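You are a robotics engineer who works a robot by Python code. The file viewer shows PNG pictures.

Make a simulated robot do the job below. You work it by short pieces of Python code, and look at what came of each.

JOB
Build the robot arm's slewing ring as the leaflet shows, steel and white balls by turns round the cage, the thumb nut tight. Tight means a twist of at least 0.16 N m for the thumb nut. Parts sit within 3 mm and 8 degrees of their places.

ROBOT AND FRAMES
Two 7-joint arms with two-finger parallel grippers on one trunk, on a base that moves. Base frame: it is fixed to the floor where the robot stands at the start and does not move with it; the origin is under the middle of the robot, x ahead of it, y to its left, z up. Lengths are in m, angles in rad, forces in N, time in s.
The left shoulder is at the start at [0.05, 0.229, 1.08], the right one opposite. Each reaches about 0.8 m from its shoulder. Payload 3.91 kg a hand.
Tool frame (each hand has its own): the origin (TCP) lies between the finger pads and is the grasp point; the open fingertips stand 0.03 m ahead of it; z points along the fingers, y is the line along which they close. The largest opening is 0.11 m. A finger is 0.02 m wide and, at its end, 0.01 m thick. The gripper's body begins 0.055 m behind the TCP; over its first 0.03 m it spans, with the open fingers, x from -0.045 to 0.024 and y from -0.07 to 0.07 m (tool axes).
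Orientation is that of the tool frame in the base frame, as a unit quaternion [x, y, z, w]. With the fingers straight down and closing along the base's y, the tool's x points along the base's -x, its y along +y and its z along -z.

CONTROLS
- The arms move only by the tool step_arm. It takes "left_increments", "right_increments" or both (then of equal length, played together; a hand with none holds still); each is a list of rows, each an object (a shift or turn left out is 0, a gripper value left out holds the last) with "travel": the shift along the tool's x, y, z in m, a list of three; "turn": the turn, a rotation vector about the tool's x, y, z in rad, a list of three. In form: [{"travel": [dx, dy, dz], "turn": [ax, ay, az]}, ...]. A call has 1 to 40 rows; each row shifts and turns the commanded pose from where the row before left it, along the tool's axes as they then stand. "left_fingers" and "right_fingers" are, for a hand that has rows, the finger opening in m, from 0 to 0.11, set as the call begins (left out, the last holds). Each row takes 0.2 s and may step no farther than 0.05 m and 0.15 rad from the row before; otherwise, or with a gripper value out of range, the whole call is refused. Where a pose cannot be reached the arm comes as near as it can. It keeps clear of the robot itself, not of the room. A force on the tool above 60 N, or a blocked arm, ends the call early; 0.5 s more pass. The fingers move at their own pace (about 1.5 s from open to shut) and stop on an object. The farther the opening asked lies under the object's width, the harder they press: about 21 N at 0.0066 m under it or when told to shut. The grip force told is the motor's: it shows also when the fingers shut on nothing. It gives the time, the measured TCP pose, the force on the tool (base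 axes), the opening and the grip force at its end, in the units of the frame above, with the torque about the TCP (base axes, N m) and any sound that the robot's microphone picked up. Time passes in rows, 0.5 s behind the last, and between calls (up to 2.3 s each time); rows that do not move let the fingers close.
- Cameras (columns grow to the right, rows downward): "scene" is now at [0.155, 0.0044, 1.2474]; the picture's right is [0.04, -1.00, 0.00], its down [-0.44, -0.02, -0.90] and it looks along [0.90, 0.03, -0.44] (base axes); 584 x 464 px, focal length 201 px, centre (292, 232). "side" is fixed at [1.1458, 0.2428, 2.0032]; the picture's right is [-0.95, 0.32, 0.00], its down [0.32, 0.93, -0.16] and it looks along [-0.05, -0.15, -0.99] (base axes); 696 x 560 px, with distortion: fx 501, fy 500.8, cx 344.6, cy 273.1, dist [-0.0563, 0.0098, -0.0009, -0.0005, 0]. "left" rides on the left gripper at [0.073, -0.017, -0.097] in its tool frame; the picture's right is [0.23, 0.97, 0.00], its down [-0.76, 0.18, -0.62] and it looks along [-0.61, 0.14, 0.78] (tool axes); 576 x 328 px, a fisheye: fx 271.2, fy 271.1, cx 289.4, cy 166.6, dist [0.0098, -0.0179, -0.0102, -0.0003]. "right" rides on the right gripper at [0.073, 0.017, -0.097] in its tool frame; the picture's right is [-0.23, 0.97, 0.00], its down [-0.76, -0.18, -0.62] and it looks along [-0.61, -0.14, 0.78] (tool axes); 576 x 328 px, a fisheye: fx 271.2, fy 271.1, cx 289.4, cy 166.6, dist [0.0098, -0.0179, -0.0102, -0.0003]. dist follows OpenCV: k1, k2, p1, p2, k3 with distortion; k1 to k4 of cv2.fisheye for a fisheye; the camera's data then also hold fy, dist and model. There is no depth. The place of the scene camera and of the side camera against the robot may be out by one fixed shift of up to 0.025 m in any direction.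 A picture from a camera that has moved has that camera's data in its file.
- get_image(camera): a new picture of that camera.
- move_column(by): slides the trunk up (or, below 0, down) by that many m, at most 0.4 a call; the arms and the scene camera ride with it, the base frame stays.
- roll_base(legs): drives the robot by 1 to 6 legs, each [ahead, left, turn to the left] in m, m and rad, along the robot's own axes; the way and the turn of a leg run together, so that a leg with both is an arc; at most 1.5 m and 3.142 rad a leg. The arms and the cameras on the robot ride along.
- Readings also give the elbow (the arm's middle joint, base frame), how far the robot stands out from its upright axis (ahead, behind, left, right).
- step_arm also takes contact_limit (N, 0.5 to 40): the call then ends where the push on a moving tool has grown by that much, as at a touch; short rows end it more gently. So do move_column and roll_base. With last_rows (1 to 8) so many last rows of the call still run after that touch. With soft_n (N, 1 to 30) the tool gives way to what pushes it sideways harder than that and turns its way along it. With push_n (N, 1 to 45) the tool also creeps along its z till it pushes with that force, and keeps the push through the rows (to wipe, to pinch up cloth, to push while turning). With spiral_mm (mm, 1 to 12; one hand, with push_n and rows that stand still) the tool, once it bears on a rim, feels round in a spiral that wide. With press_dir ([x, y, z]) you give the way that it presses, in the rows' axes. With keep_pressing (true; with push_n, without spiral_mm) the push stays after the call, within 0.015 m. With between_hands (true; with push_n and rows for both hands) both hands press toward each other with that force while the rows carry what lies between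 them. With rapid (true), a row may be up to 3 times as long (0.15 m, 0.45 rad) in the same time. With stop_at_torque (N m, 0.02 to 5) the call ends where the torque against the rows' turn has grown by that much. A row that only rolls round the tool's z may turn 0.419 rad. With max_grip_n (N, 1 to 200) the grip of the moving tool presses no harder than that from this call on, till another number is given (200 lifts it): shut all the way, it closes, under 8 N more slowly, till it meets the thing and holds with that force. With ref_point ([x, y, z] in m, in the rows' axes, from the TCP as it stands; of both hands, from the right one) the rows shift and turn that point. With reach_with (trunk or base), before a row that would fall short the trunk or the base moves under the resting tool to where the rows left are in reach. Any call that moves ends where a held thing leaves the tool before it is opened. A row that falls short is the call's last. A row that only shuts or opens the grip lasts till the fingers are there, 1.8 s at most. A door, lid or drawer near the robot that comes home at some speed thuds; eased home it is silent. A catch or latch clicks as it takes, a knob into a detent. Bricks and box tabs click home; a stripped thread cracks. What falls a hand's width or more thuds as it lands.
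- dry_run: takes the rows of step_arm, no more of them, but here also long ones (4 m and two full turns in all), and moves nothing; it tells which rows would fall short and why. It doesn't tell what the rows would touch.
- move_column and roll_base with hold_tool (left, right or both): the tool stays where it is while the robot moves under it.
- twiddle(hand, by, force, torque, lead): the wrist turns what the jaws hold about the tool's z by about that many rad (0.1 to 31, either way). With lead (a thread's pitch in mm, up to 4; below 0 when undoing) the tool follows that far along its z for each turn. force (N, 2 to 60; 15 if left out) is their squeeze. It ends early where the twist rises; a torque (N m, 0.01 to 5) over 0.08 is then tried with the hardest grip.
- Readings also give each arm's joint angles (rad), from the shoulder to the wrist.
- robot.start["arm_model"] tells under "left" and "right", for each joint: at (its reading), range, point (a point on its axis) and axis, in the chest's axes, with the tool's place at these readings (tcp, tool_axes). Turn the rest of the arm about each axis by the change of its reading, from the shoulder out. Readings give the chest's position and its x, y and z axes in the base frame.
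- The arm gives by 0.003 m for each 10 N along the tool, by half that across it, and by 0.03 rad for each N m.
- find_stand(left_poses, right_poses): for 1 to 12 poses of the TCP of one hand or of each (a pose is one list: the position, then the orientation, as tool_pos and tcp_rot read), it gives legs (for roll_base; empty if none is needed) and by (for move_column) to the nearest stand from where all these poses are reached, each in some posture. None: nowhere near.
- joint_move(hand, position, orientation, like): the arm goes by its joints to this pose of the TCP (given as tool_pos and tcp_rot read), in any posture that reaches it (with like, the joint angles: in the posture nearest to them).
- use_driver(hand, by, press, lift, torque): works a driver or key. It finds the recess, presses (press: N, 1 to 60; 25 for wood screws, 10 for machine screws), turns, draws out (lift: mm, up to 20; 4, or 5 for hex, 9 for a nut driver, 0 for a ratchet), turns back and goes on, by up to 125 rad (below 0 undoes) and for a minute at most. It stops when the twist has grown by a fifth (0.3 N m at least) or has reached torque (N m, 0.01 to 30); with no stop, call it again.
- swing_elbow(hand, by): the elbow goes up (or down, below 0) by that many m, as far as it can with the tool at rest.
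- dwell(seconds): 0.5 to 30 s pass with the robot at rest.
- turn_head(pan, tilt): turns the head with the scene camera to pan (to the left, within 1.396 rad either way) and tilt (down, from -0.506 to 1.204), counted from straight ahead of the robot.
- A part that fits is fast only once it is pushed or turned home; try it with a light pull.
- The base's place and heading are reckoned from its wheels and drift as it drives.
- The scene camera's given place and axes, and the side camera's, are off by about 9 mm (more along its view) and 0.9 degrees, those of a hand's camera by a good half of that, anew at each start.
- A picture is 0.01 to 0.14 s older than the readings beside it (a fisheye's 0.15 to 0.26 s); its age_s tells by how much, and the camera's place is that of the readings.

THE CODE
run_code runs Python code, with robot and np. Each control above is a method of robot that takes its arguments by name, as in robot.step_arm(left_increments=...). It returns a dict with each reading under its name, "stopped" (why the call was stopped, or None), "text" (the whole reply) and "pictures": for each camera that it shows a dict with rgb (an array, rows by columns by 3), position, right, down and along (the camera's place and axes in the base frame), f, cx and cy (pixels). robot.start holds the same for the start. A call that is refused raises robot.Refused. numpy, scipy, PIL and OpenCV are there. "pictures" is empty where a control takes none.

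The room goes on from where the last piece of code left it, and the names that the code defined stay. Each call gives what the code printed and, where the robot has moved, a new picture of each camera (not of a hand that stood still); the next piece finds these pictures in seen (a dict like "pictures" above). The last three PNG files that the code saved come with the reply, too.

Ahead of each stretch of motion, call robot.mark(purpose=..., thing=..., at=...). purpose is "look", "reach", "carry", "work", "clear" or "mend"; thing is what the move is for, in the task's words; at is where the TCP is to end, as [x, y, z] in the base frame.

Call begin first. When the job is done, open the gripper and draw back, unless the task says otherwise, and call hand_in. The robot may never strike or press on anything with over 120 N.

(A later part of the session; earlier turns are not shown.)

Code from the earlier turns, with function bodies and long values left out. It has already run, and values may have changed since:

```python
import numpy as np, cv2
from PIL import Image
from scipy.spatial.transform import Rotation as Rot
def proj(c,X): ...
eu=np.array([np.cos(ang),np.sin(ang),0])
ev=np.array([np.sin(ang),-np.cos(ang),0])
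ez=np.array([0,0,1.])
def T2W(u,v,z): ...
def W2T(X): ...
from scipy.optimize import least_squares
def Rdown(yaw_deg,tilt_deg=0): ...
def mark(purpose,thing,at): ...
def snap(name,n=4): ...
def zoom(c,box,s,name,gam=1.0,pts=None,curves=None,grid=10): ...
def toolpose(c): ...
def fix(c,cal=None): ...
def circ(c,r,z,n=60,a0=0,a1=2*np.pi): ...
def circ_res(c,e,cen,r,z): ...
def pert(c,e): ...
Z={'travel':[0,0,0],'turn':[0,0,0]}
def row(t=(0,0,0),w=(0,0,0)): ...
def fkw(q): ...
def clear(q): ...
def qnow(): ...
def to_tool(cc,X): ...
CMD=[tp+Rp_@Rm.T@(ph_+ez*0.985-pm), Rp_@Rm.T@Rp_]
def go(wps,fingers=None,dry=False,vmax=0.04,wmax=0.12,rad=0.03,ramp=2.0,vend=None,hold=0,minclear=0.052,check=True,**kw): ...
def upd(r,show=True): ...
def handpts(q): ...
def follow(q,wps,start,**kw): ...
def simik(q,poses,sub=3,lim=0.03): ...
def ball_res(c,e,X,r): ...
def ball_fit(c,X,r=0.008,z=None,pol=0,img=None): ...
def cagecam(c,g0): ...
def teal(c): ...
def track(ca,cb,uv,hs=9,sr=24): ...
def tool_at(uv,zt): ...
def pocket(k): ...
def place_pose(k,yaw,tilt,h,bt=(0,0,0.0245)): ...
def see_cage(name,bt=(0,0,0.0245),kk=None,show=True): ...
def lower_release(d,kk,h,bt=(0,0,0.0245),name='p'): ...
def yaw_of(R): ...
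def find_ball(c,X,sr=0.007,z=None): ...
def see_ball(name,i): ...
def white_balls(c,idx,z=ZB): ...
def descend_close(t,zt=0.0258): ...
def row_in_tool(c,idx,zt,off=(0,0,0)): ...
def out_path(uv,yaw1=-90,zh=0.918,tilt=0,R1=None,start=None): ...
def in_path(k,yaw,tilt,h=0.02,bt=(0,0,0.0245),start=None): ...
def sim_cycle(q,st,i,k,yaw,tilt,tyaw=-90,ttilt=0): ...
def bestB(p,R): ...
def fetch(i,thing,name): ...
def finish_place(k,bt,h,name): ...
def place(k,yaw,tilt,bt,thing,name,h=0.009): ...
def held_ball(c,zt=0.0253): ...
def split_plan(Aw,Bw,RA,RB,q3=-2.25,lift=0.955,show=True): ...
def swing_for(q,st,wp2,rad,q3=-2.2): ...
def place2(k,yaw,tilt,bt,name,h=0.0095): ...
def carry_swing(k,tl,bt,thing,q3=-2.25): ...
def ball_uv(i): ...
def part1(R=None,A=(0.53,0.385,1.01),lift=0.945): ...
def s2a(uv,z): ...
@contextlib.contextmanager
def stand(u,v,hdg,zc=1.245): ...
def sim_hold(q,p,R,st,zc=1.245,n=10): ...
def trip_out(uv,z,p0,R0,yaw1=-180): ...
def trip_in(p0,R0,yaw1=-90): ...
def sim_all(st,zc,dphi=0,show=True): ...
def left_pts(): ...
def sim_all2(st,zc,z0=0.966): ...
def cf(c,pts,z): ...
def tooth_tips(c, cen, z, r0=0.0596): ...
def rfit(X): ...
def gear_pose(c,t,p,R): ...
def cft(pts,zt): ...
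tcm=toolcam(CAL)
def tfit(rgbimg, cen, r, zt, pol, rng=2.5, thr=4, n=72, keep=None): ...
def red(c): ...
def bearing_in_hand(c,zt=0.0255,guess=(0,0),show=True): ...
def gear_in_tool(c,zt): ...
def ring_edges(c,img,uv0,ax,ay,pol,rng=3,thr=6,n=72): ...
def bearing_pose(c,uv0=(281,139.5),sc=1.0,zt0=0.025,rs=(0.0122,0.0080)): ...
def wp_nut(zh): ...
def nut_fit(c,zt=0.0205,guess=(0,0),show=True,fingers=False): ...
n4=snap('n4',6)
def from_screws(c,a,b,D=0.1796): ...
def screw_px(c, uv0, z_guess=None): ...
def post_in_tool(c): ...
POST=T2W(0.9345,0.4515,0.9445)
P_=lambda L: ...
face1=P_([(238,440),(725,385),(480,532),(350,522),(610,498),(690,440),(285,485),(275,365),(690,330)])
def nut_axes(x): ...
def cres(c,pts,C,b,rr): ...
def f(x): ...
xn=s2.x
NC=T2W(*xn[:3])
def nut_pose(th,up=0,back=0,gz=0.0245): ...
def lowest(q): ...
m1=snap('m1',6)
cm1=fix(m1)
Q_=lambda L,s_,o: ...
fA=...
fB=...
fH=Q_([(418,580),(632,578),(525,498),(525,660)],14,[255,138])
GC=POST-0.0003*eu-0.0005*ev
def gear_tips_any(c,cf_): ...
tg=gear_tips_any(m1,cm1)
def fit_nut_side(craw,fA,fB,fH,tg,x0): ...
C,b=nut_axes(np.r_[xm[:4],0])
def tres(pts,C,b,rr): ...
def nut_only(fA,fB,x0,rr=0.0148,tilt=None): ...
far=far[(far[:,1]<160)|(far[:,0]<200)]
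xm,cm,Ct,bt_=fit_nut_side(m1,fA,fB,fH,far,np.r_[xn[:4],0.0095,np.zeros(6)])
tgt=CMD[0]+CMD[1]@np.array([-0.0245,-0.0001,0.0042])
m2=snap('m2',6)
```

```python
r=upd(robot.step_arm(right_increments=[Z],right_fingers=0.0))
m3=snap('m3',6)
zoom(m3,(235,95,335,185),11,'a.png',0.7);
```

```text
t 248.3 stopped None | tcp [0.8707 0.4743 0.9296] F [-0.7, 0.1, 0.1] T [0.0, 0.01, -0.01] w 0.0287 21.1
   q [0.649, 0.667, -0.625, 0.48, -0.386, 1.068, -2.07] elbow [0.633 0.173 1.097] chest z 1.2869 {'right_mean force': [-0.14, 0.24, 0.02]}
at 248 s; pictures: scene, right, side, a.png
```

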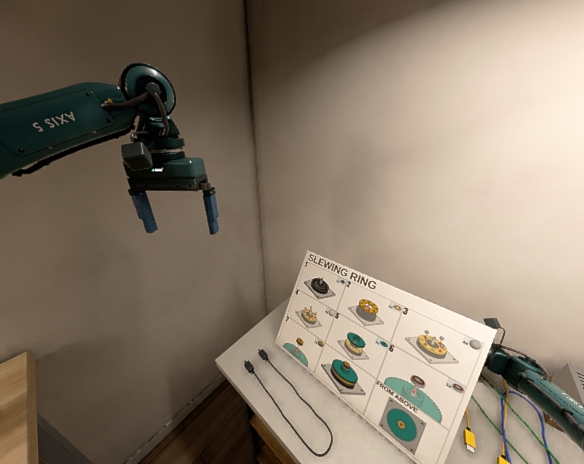

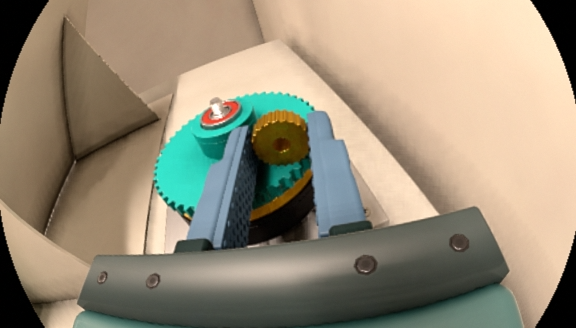

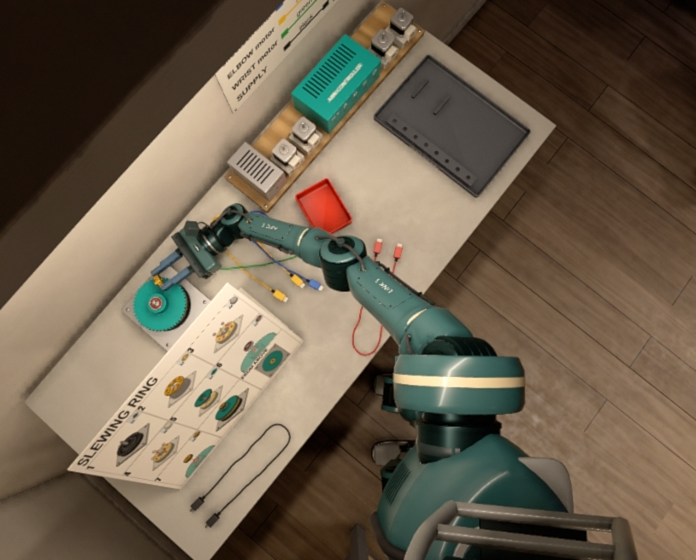

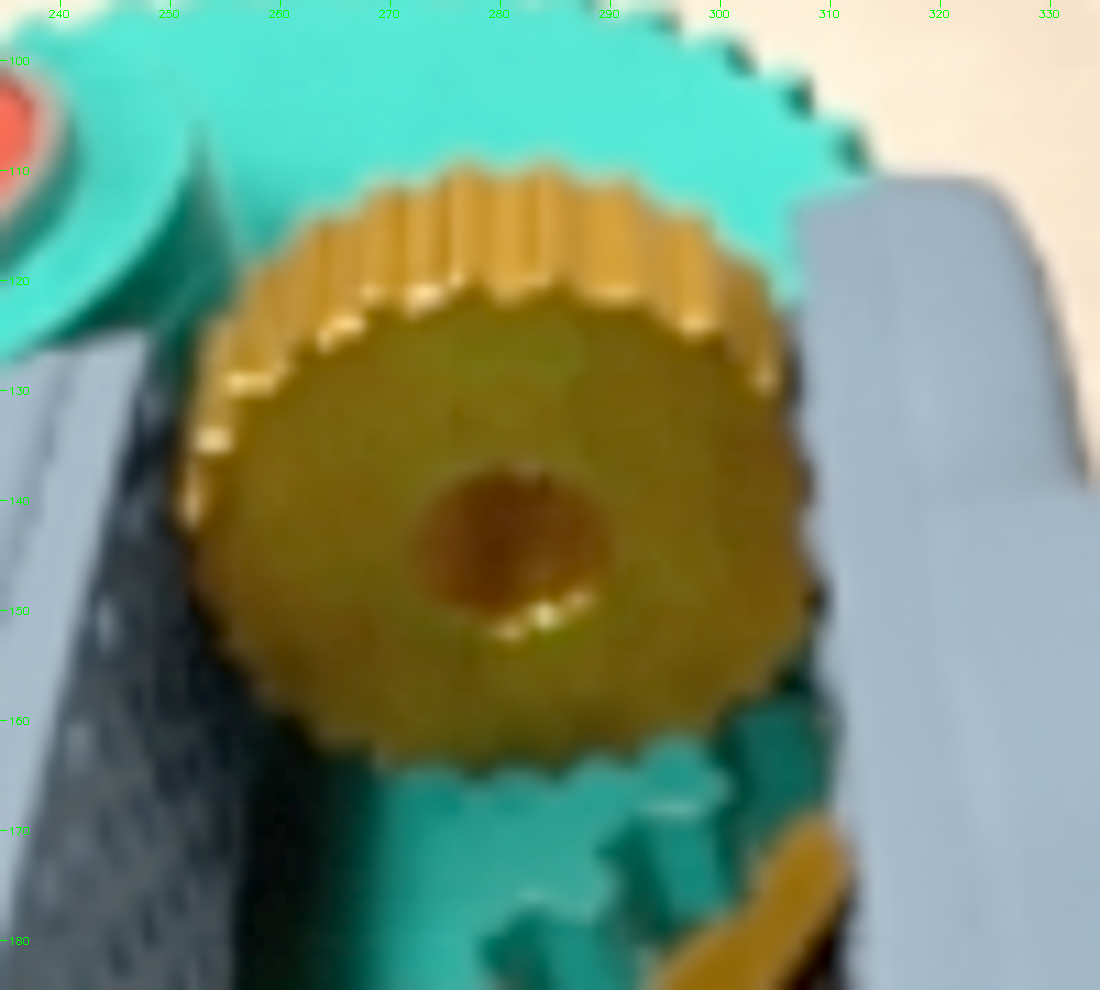

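```python
for zt in (0.0195,0.0205,0.0215): print(zt,(tool_at((281,144.3),zt)*1000).round(2))
BT=np.array([np.sin(np.radians(5)),0,np.cos(np.radians(5))]); NT=np.array([-0.0001,0,0.0203]); NB=NT+0.0152*BT
def nut_on_post(yaw,h,xy=None,tilt=-5):
    R=Rdown(yaw,tilt); X=T2W(*(xy or (0.9335,0.4518)),0.9445+h); return X-R@NB,R
Y0=20
p_l=CMD[0]+[0,0,0.03]
mid=Rdown(-85,25); pm=T2W(0.915,0.465,0.972)-mid@NB
wp=[(p_l,None),(pm,mid),nut_on_post(Y0,0.024),nut_on_post(Y0,0.008)]
qs=go(wp,vmax=0.03,wmax=0.14,rad=[0.015,0.02,0.008],ramp=2.0,vend=3,hold=1,dry=True)
print(qs[::3].round(2)); print(np.array([clear(x) for x in qs[::3]]).round(3))
q=qs[-1]; ps=[wp[-1]]+[nut_on_post(y_,-0.003) for y_ in range(Y0,-135,-10)]
q2=simik(q,ps); print(q2[::3].round(2)); print(np.array([clear(x) for x in q2[::3]]).round(3))
```

```text
0.0195 [ 0.53  0.3  19.5 ]
0.0205 [-0.11  0.11 20.5 ]
0.0215 [-0.74 -0.07 21.5 ]
pred q [ 1.39  0.6  -1.61  0.83 -1.63  1.29 -2.58] clear [0.077 0.038] vmax 0.554 margin 0.42 rows 26
every row is in reach
[[ 0.64  0.69 -0.62  0.53 -0.38  1.05 -2.05]
 [ 0.72  0.9  -0.86  0.87 -0.6   0.83 -1.7 ]
 [ 1.05  0.94 -1.21  0.94 -1.02  0.92 -1.27]
 [ 1.29  0.79 -1.42  0.83 -1.3   1.18 -1.12]
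 [ 1.33  0.71 -1.44  0.73 -1.35  1.29 -1.51]
 [ 1.36  0.65 -1.48  0.69 -1.42  1.35 -1.87]
 [ 1.39  0.61 -1.53  0.72 -1.51  1.36 -2.18]
 [ 1.41  0.61 -1.59  0.81 -1.59  1.34 -2.47]
 [ 1.39  0.6  -1.61  0.83 -1.63  1.29 -2.58]]
[[0.147 0.147 0.532]
 [0.153 0.123 0.535]
 [0.121 0.106 0.538]
 [0.099 0.097 0.545]
 [0.093 0.099 0.554]
 [0.089 0.087 0.545]
 [0.088 0.062 0.518]
 [0.088 0.042 0.507]
 [0.077 0.044 0.512]]
[[ 1.37  0.59 -1.61  0.81 -1.63  1.27 -2.59]
 [ 1.38  0.56 -1.62  0.77 -1.66  1.3  -2.07]
 [ 1.38  0.51 -1.62  0.69 -1.66  1.35 -1.57]
 [ 1.38  0.45 -1.61  0.57 -1.64  1.39 -1.12]
 [ 1.37  0.38 -1.59  0.41 -1.62  1.43 -0.69]
 [ 1.37  0.28 -1.56  0.19 -1.59  1.45 -0.3 ]]
[[0.07  0.049 0.512]
 [0.069 0.057 0.502]
 [0.069 0.077 0.526]
 [0.068 0.085 0.531]
 [0.067 0.085 0.527]
 [0.065 0.085 0.551]]
at 248 s; pictures: scene, side
```

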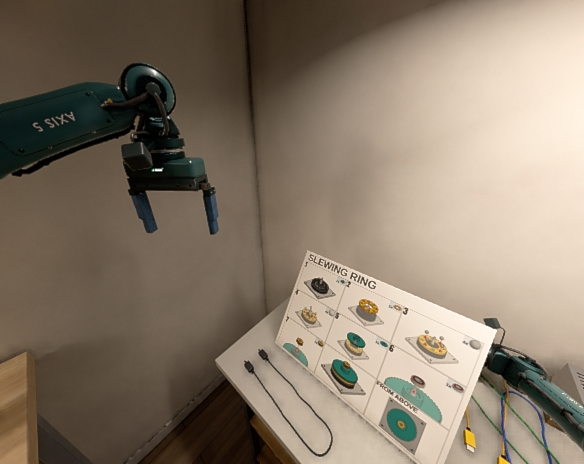

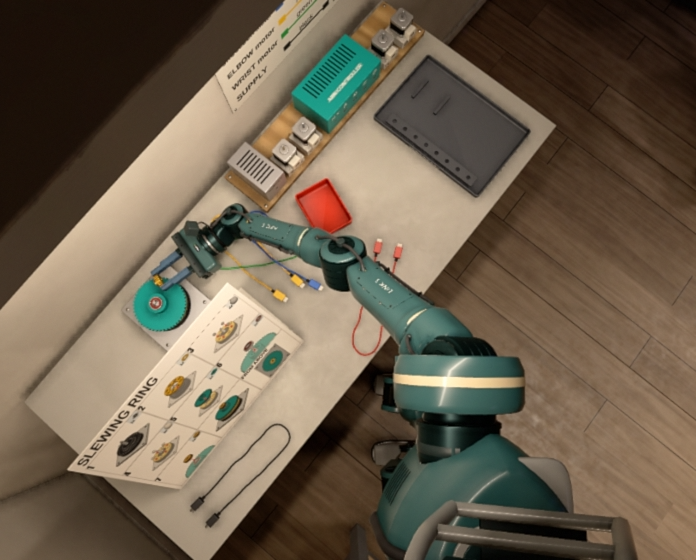

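```python
mid=Rdown(-80,22); pm=T2W(0.918,0.456,0.968)-mid@NB
wp=[(p_l,None),(pm,mid),nut_on_post(Y0-8,0.018),nut_on_post(Y0,0.008)]
mark('carry','thumb nut',nut_on_post(Y0,-0.003)[0])
r=go(wp,vmax=0.025,wmax=0.135,rad=[0.015,0.02,0.006],ramp=2.0,vend=3,hold=1)
m4=snap('m4',6); print(clear(qnow()),W2T(toolpose(m4)[0]),W2T(fkw(qnow())[0]),W2T(CMD[0]))
Image.fromarray(m4['rgb']).resize((1728,984),Image.BICUBIC).save('a.png')
```

```text
pred q [ 1.39  0.6  -1.61  0.83 -1.63  1.29 -2.58] clear [0.078 0.041] vmax 0.549 margin 0.42 rows 27
t 254.6 stopped None | tcp [0.934  0.4492 0.9885] F [0.2, 0.3, -0.2] T [0.02, 0.0, 0.03] w 0.0287 21.4
   q [1.398, 0.606, -1.585, 0.838, -1.649, 1.323, -2.578] elbow [0.711 0.236 1.23 ] chest z 1.2781 {}
   err mm [2.3 1.6 1. ] rot [-0.0025  0.003  -0.0008]
(np.float64(0.07484281167048688), np.float64(0.04406513052025643), np.float64(0.512402332489264)) [0.9356 0.4499 0.9889] [0.9331 0.4508 0.9887] [0.9329 0.45   0.9879]
at 255 s; pictures: scene, right, side, a.png
```

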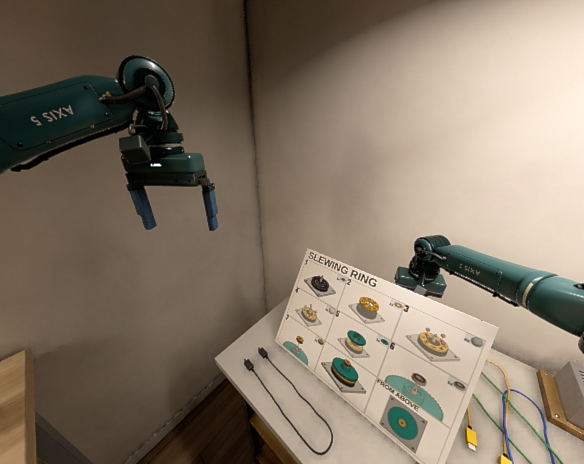

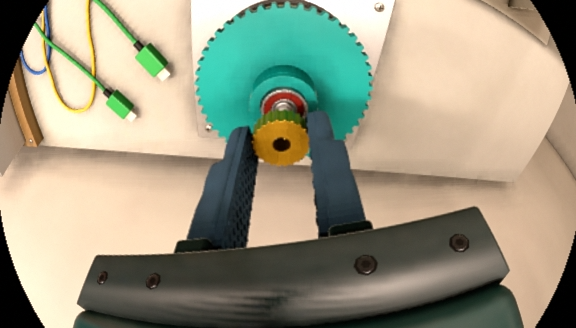

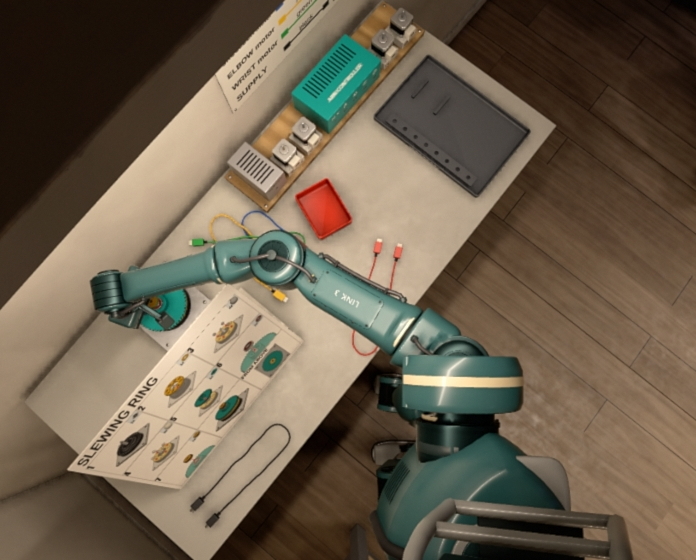

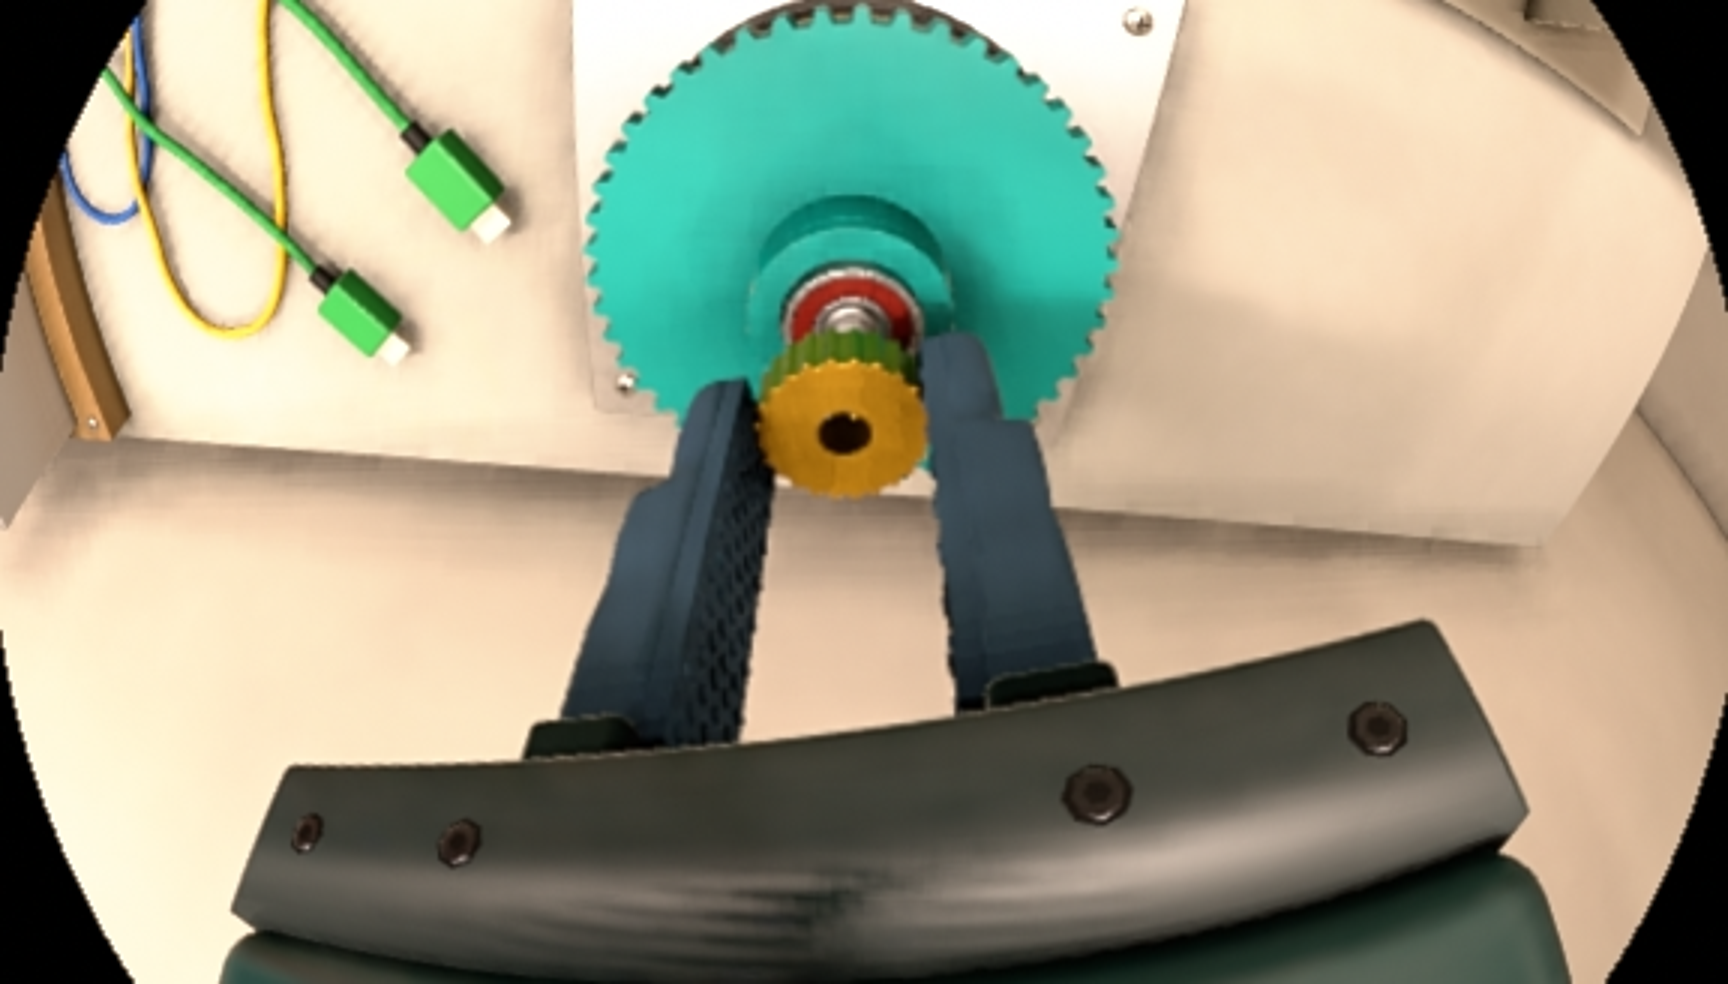

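```python
def post2(c,zg,diag):
    xg=gear_in_tool(c,zg)[0]; p,R=toolpose(c); uv=[]
    for sg in (-1,1):
        X=xg+R.T@(sg*0.0635*(eu+diag*ev)-0.0405*ez); uv.append(screw_px(c,proj(tcm,X)))
    M,n=from_screws(c,*uv); top=M-0.0725*n; topg=xg-0.032*n+R.T@(0.0003*eu+0.0005*ev)
    print('screws px',np.round(uv,1).tolist(),'post top',(top*1000).round(2),'by gear',(topg*1000).round(2),'n',n.round(3)); return top,topg,n
top,topg,n=post2(m4,0.076,-1)
def nut_outline(c,uv0=(281,142.5),ax=29,ay=23):
    a=c['rgb'].astype(float); Y=a[...,0]-0.6*a[...,1]-0.4*a[...,2]
    e=ring_edges(c,Y,uv0,ax,ay,-1,rng=3,thr=5,n=240); return e
for c,uv0,ay,tl in ((n4,(280.7,145),24.5,0),(m4,(281,142.5),23,0.087)):
    e=nut_outline(c,uv0,29,ay); x=nut_only(e,[],[0,0,0.02,tl,0,0.0098],rr=0.01445)
    hole=ring_edges(c,c['rgb'][...,0].astype(float),(uv0[0]+0.3,uv0[1]+2),9,7.4,1,rng=2); print('  hole px',cv2.fitEllipse(hole.astype(np.float32))[:2])
zoom(m4,(235,75,335,180),10,'a.png',0.9,pts=e,curves=[proj(tcm,np.array([top,top+0.009*n]))]);
```

```text
screws px [[208.2, 127.3], [378.8, 6.7]] post top [ 1.51  1.04 45.2 ] by gear [ 0.74  1.08 44.98] n [0.086 0.004 0.996]
top face centre [-0.2 -0.  18.2] tilt [ 0.6 -0.7] th 9.8 65.0
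  hole px ((281.0447082519531, 147.35482788085938), (14.900979042053223, 17.7272891998291))
top face centre [-0.7 -0.3 22. ] tilt [ 4.1 -0.7] th 9.8 63.3
  hole px ((281.05419921875, 144.08811950683594), (13.887554168701172, 17.591041564941406))
at 255 s; pictures: a.png
```

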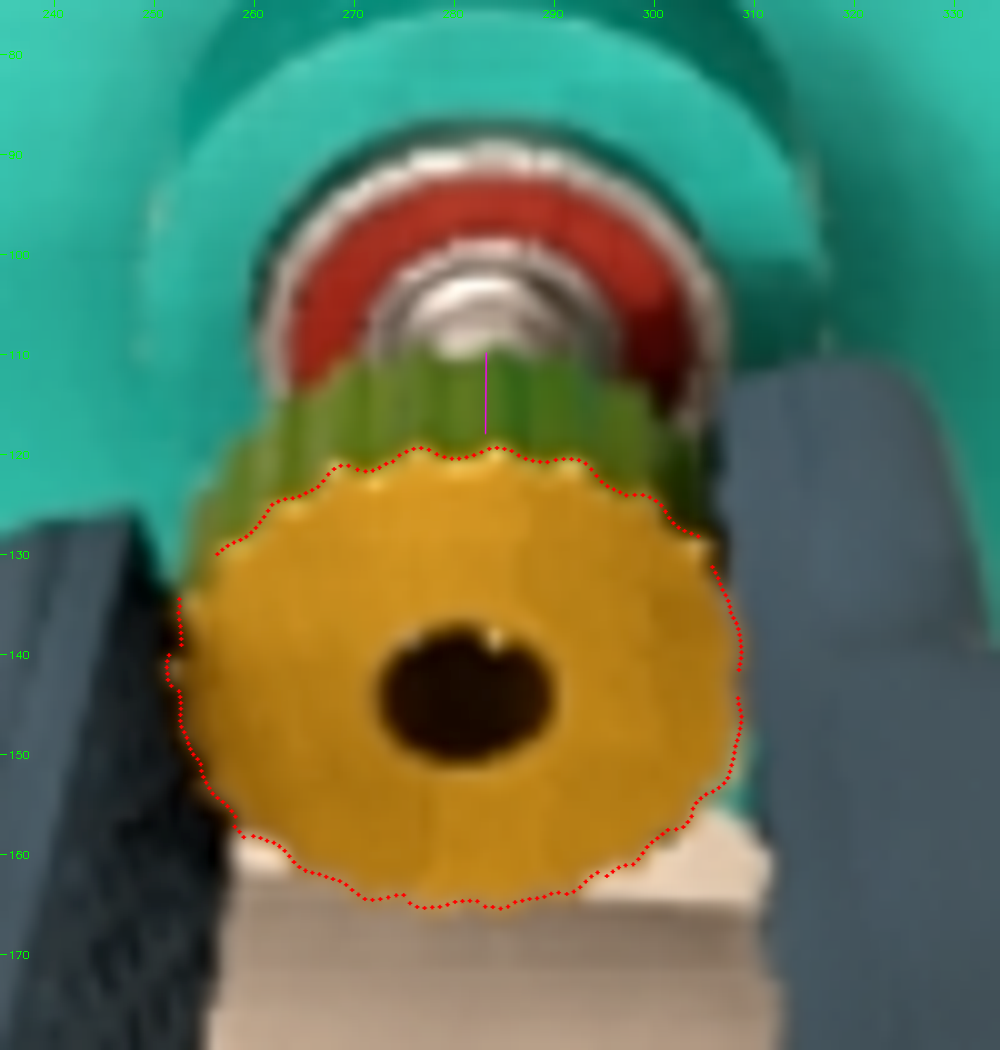

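```python
NT=np.array([-0.0004,0,0.0212]); NB=NT+0.0152*BT
def offs(top,n): d=top-NB; return (d-(d@n)*n)*1000,(d@n)*1000
tgt=CMD[0]+CMD[1]@np.array([-0.0002,0.0008,0])+[0,0,-0.0062]
r=go([(tgt,None)],vmax=0.003,ramp=0,hold=1)
m5=snap('m5',6); top,topg,n=post2(m5,0.069,-1); print(offs(top,n),offs(topg,n))
```

```text
pred q [ 1.39  0.61 -1.59  0.84 -1.65  1.31 -2.58] clear [0.07  0.045] vmax 0.512 margin 0.42 rows 4
t 255.5 stopped None | tcp [0.9353 0.449  0.9832] F [-0.1, 0.5, 0.3] T [-0.03, 0.03, 0.01] w 0.0287 20.5
   q [1.388, 0.597, -1.587, 0.826, -1.651, 1.311, -2.581] elbow [0.712 0.236 1.229] chest z 1.2781 {}
   err mm [0.5 0.3 0.1] rot [-0.0038  0.0061 -0.0011]
screws px [[205.7, 131.2], [379.1, 8.4]] post top [ 0.91 -0.7  39.86] by gear [ 0.05 -0.42 39.6 ] n [0.085 0.007 0.996]
(array([-0.3067, -0.7244,  0.0309]), np.float64(3.4990638286348124)) (array([-1.1465, -0.4397,  0.1004]), np.float64(3.17228223159752))
at 256 s; pictures: scene, right, side
```

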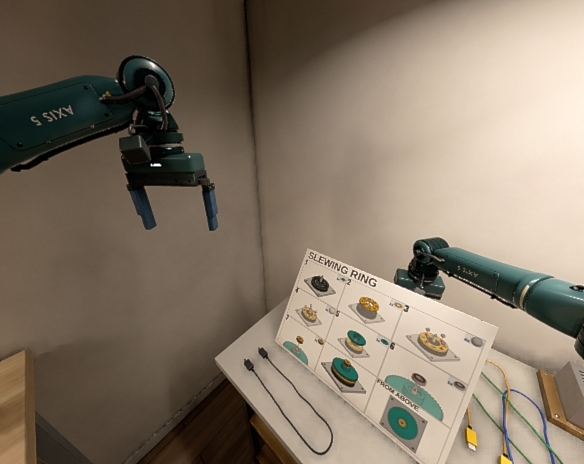

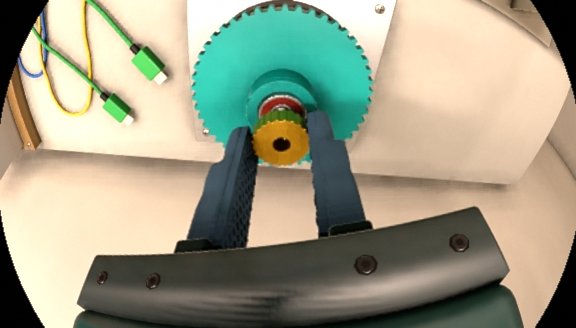

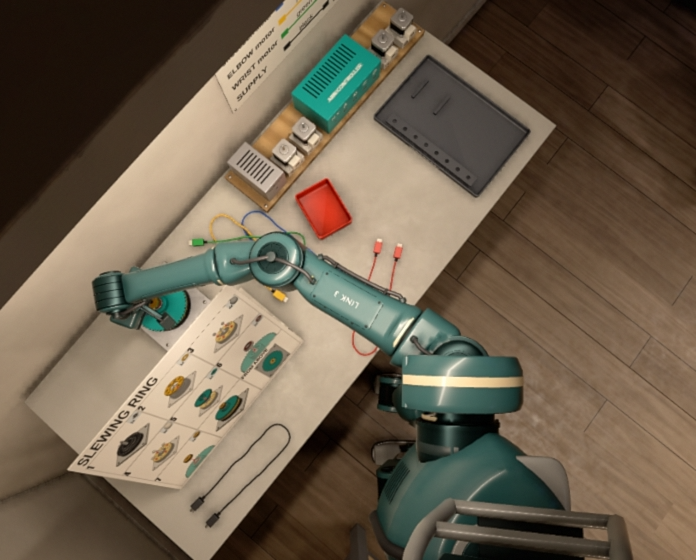

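```python
b0=CMD[0]+CMD[1]@np.array([-0.0004,-0.0003,0]); Rn=CMD[1].copy()
r=go([(b0+[0,0,-0.001],None),(b0+[0,0,-0.012],None)],vmax=0.001,rad=0.0005,ramp=0,contact_limit=4.5,minclear=0.05)
m6=snap('m6',6); top,topg,n=post2(m6,0.065,-1); print(offs(top,n),offs(topg,n)); print('F tool',(Rn.T@r['right_ft_force']).round(1),'T tool',(Rn.T@r['right_wrist_torque']).round(2),W2T(fkw(qnow())[0]))
e=nut_outline(m6); x=nut_only(e,[],[0,0,0.02,0.087,0,0.0098],rr=0.01445)
zoom(m6,(235,75,335,180),10,'a.png',0.9);
```

```text
pred q [ 1.37  0.59 -1.59  0.81 -1.65  1.28 -2.59] clear [0.062 0.047] vmax 0.512 margin 0.41 rows 13
t 258.1 stopped stopped in row 10 (right hand): the force on the tool changed by as much as was asked; the commanded pose now lies on the row's line, as far along as the tool got | tcp [0.9348 0.4485 0.9761] F [0.6, -1.1, 0.9] T [0.0, -0.04, -0.04] w 0.0284 21.2
   q [1.377, 0.592, -1.587, 0.815, -1.653, 1.3, -2.583] elbow [0.715 0.235 1.227] chest z 1.278 {'stopped in row 10 (right hand)': "the force on the tool changed by as much as was asked; the commanded pose now lies on the row's line, as far along as the tool got"}
   err mm [1.2 1.6 7.7] rot [-0.0022  0.0036 -0.0017]
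screws px [[204.4, 135.3], [382.1, 9.8]] post top [ 0.4  -0.24 33.59] by gear [-0.46 -0.09 32.82] n [0.086 0.004 0.996]
(array([-0.2866, -0.2284,  0.0256]), np.float64(-2.786627856347455)) (array([-1.0754, -0.0745,  0.0928]), np.float64(-3.6271880414543083))
F tool [-1.2 -0.5 -0.8] T tool [-0.02 -0.03  0.04] [0.9339 0.4507 0.9762]
top face centre [-1.4 -0.4 22.5] tilt [3.1 0.4] th 9.8 53.2
at 258 s; pictures: scene, right, side, a.png
```

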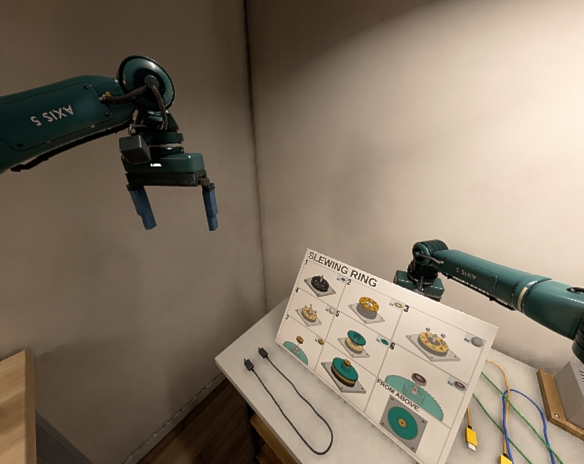

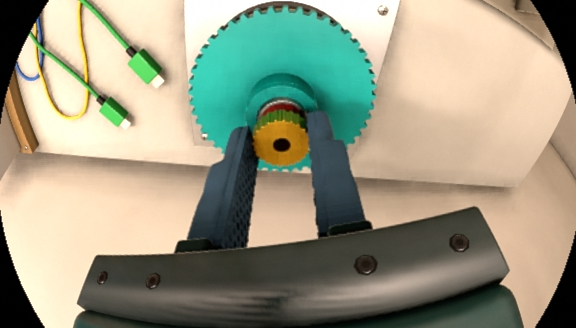

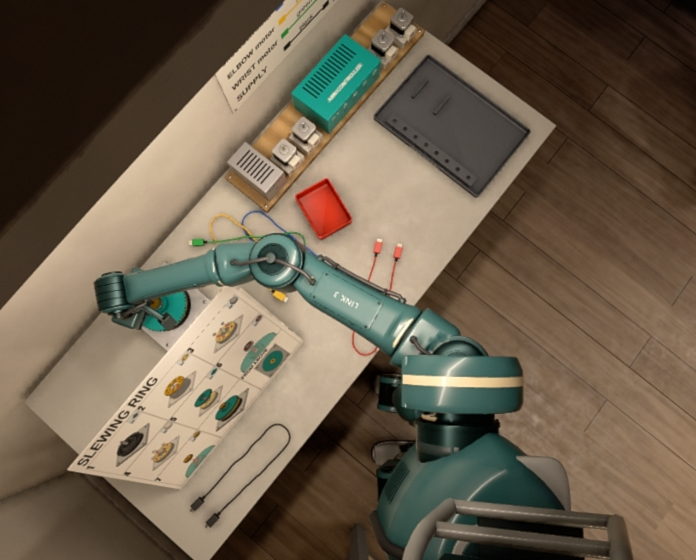

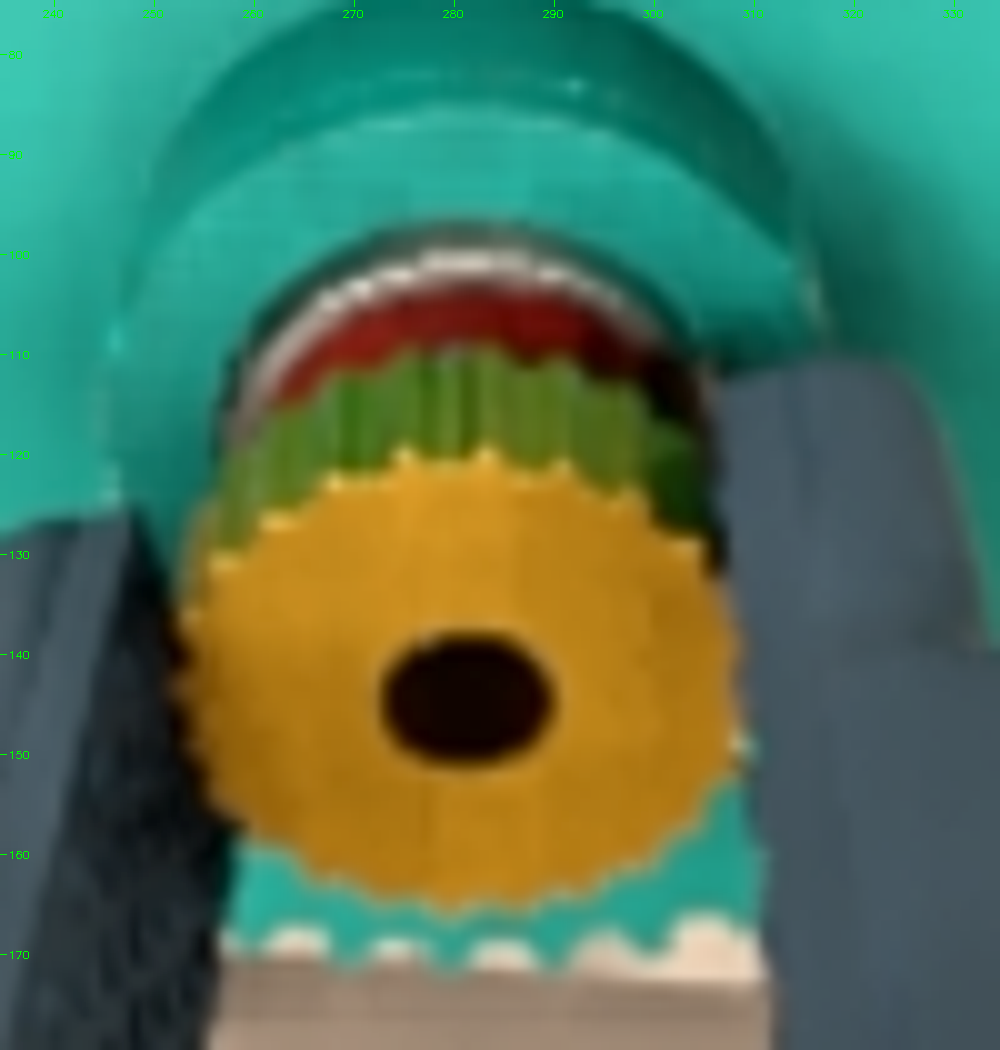

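```python
PITCH=0.00125
AX=np.array([-0.0009,0,0.0212])
def turn_rows(total,step,axis,point,pitch=PITCH,ramp=True):
    n=int(np.ceil(abs(total)/step))+(1 if ramp else 0); w=np.ones(n)
    if ramp and n>2: w[0]=w[-1]=0.5
    rows=[]
    for a in w/w.sum()*total:
        Rr=Rot.from_rotvec(axis*a).as_matrix(); rows.append(row(point-Rr@point+axis*pitch*a/(2*np.pi),axis*a))
    return rows
rows=[Z,Z]+turn_rows(np.radians(122),0.145,BT,AX)+[Z]
print(robot.dry_run(right_increments=rows)['text'],len(rows))
mark('work','thumb nut',nut_on_post(Y0-122,-0.0035)[0])
r=upd(robot.step_arm(right_increments=rows,push_n=4,press_dir=[float(v) for v in BT]))
m7=snap('m7',6); p,R=toolpose(m7); print(yaw_of(R),W2T(p),clear(qnow()))
top,topg,n=post2(m7,0.065,-1); print(offs(top,n),offs(topg,n)); print('F tool',(R.T@r['right_ft_force']).round(1),'T tool',(R.T@r['right_wrist_torque']).round(2))
e=nut_outline(m7); x=nut_only(e,[],[0,0,0.02,0.087,0,0.0098],rr=0.01445)
zoom(m7,(235,75,335,180),10,'a.png',0.9);
```

```text
every row is in reach 19
t 262.1 stopped None | tcp [0.938  0.4524 0.9762] F [-0.2, -2.2, 4.2] T [0.01, 0.03, 0.04] w 0.0284 21.2
   q [1.375, 0.363, -1.552, 0.394, -1.655, 1.454, -0.653] elbow [0.785 0.216 1.222] chest z 1.2781 {}
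-102.15014878362501 [0.9376 0.4525 0.9752] (np.float64(0.062255343510816796), np.float64(0.08587025101822744), np.float64(0.5281755339721387))
screws px [[378.5, 114.3], [168.5, 42.3]] post top [-0.3  -0.4  32.77] by gear [-0.16 -0.   32.16] n [ 0.095 -0.003  0.995]
(array([-0.8745, -0.4126,  0.0819]), np.float64(-3.667300254943852)) (array([-0.6782, -0.016 ,  0.0645]), np.float64(-4.264180987973881))
F tool [-1.3  2.  -4.1] T tool [ 0.02 -0.02 -0.04]
top face centre [ 1.4  0.5 18.7] tilt [ 0.5 -0.2] th 9.8 61.6
at 262 s; pictures: scene, right, side, a.png
```

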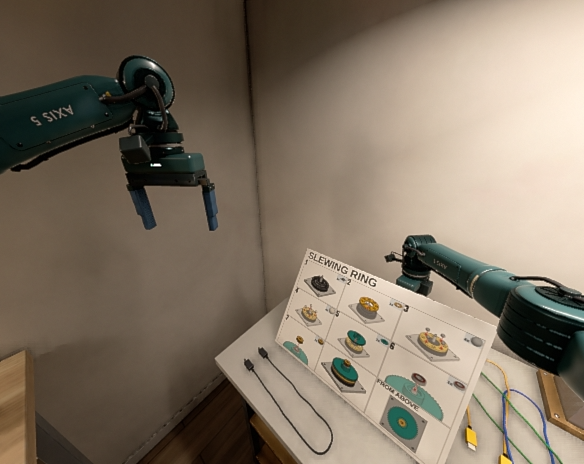

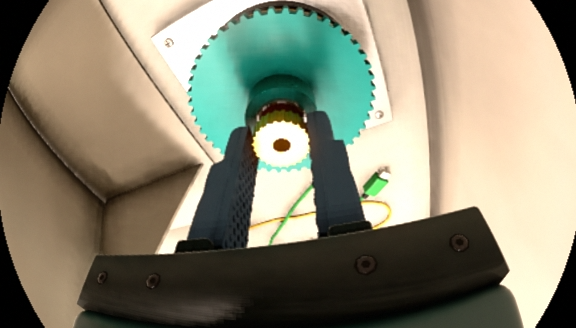

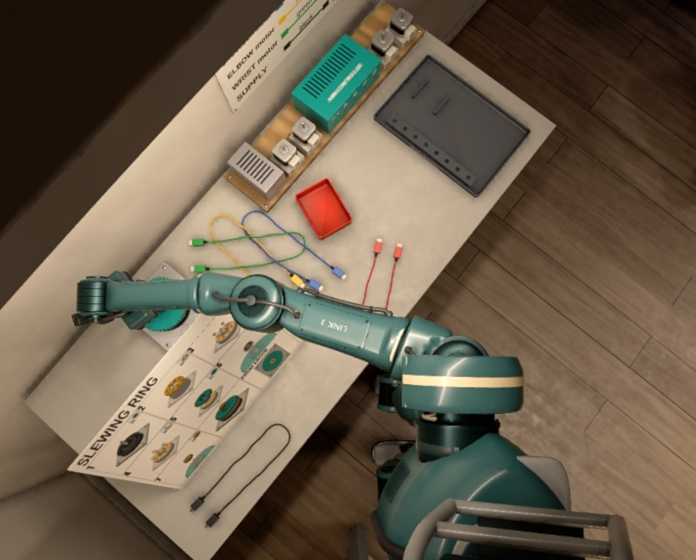

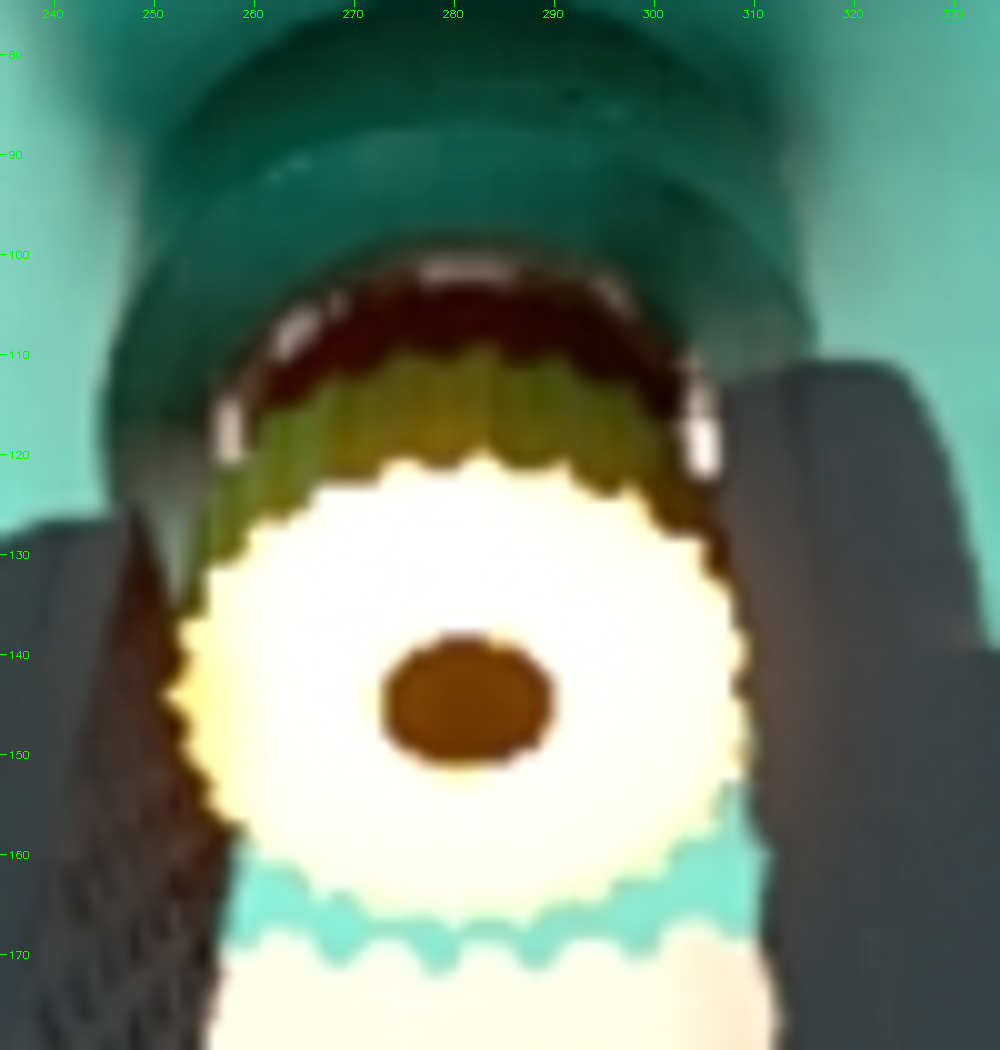

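```python
r=upd(robot.step_arm(right_increments=[row(-BT*0.0015,[0,0,0])]*2+[Z]*3))
m8=snap('m8',6); p,R=toolpose(m8)
top,topg,n=post2(m8,0.065,-1); print(offs(top,n),offs(topg,n))
hole=ring_edges(m8,m8['rgb'][...,2].astype(float),(281.3,144.6),9,7.2,1,rng=2); print('  hole px',cv2.fitEllipse(hole.astype(np.float32))[:2])
```

```text
t 263.1 stopped None | tcp [0.938  0.4524 0.9762] F [0.3, -2.8, -2.3] T [-0.06, -0.01, 0.01] w 0.0284 20.8
   q [1.377, 0.37, -1.553, 0.408, -1.656, 1.456, -0.644] elbow [0.78  0.217 1.22 ] chest z 1.278 {'right_mean force': [0.26, -2.48, -1.63]}
screws px [[380.8, 110.6], [167.6, 46.8]] post top [-0.2  -0.35 32.72] by gear [-0.22 -0.05 32.18] n [ 0.096 -0.004  0.995]
(array([-0.7749, -0.3675,  0.073 ]), np.float64(-3.7097221500078668)) (array([-0.7416, -0.0694,  0.0709]), np.float64(-4.255547183659401))
  hole px ((281.19427490234375, 144.78280639648438), (13.32455062866211, 17.564197540283203))
at 263 s; pictures: scene, side
```

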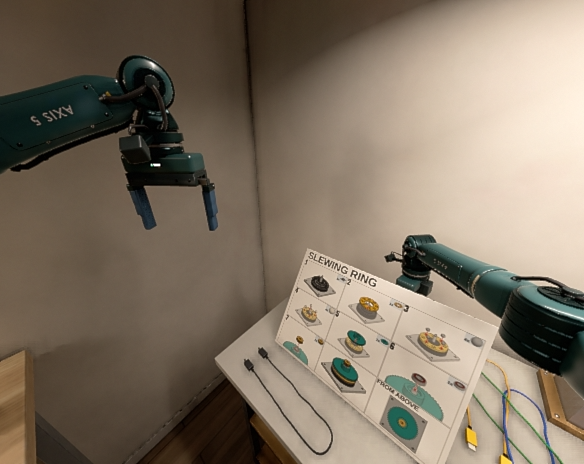

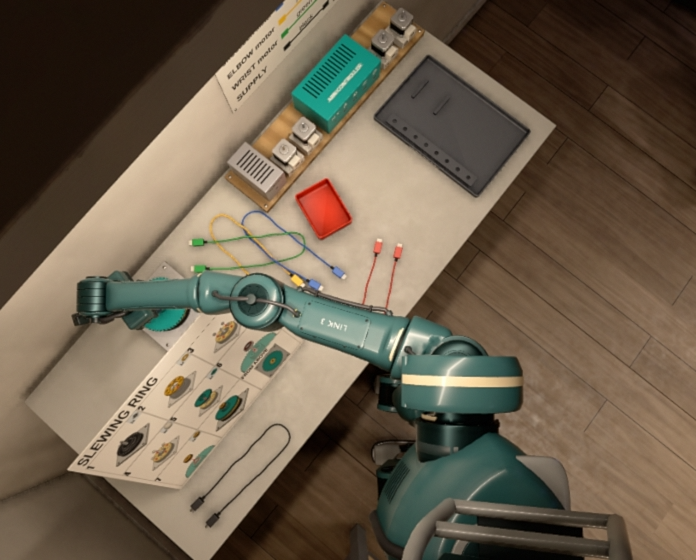

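```python
lat=R.T@(0.0005*ev-0.0002*eu)
r=upd(robot.step_arm(right_increments=[row(-BT*0.00125+lat/2,[0,0,0])]*2+[Z]*3))
m9=snap('m9',6); p,R=toolpose(m9)
top,topg,n=post2(m9,0.065,-1); print(offs(top,n),offs(topg,n))
hole=ring_edges(m9,m9['rgb'][...,2].astype(float),(281.3,144.6),9,7.2,1,rng=2); print('  hole px',cv2.fitEllipse(hole.astype(np.float32))[:2])
```

```text
t 264.2 stopped None | tcp [0.9381 0.4525 0.9762] F [-3.5, 0.2, -5.8] T [-0.03, -0.02, 0.0] w 0.0284 21.2
   q [1.377, 0.363, -1.553, 0.394, -1.655, 1.457, -0.653] elbow [0.78  0.215 1.217] chest z 1.2781 {'right_mean force': [-3.02, 0.23, -6.46]}
screws px [[381.0, 110.4], [167.6, 46.9]] post top [-0.14 -0.56 32.73] by gear [-0.23 -0.06 32.37] n [ 0.096 -0.001  0.995]
(array([-0.7039, -0.5663,  0.0676]), np.float64(-3.696828002896384)) (array([-0.7635, -0.0671,  0.0738]), np.float64(-4.063102525060978))
  hole px ((281.1836242675781, 144.7936553955078), (13.283546447753906, 17.54800796508789))
at 264 s; pictures: scene, side
```

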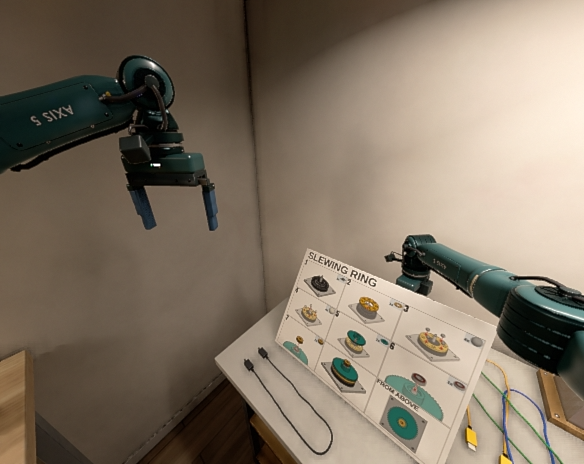

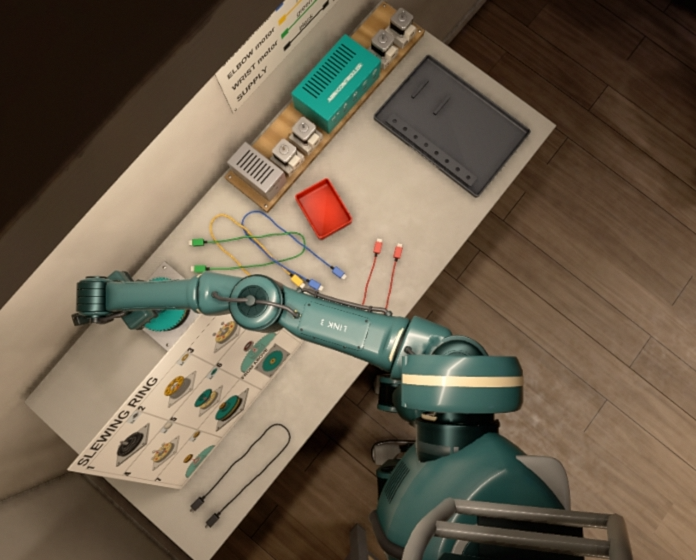

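```python
p,R=toolpose(m9); yw=yaw_of(R); Rcmd=Rdown(Y0-122,-5)
Rup=Rdown(Y0-122,0); Rr=Rcmd.T@Rup
# nut top at (0,0,0.0188) in the upright tool frame
d=AX-Rr@np.array([0,0,0.0188])+Rcmd.T@(-0.0003*eu-0.0002*ev)
YS=30
rows=[row(BT*0.002,[0,0,0]),row(BT*0.001,[0,0,0]),Z,row(d,Rot.from_matrix(Rr).as_rotvec())]+turn_rows(-np.radians(YS-(Y0-122)),0.40,np.array([0,0,1.]),np.zeros(3),pitch=0)+[Z]
print(robot.dry_run(right_increments=rows)['text'],len(rows))
mark('work','thumb nut',T2W(0.9345,0.4515,0.967))
r=upd(robot.step_arm(right_increments=rows,right_fingers=0.040))
def look_nut(name,show=True):
    c=snap(name,5); p,R=toolpose(c); xg,nn,n=gear_in_tool(c,0.061)
    ax=xg+R.T@(0.0003*eu+0.0005*ev)
    a=c['rgb'].astype(float)
    out=dict(c=c,R=R,p=p,ax=ax,n=n)
    try:
        uv=[screw_px(c,proj(tcm,xg+R.T@(sg*0.0635*(eu+dg*ev)-0.0405*ez))) for dg in [max((-1,1),key=lambda dg:abs((R.T@(eu+dg*ev))[1]))] for sg in (-1,1)]
        M,_=from_screws(c,*uv); axs=M-0.0405*n
    except Exception as ex: axs=ax*np.nan
    out['axs']=axs
    print('yaw',round(yaw_of(R),1),'axis at disc: gear',(ax*1000).round(1),'screws',(axs*1000).round(1),'n',n.round(3))
    if show: zoom(c,(235,85,335,185),9,'a.png',0.9)
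    return out
o=look_nut('k1')
```

```text
every row is in reach 12
t 266.8 stopped None | tcp [0.9371 0.4498 0.9742] F [0.1, 0.6, -0.7] T [0.0, 0.02, 0.03] w 0.0405 0.1
   q [1.365, 0.492, -1.539, 0.609, -1.623, 1.388, -2.882] elbow [0.742 0.227 1.221] chest z 1.2781 {}
yaw 30.1 axis at disc: gear [-1.7 -0.3 62.1] screws [-1.3  0.3 62.4] n [-0.002  0.004  1.   ]
at 267 s; pictures: scene, right, side, a.png
```

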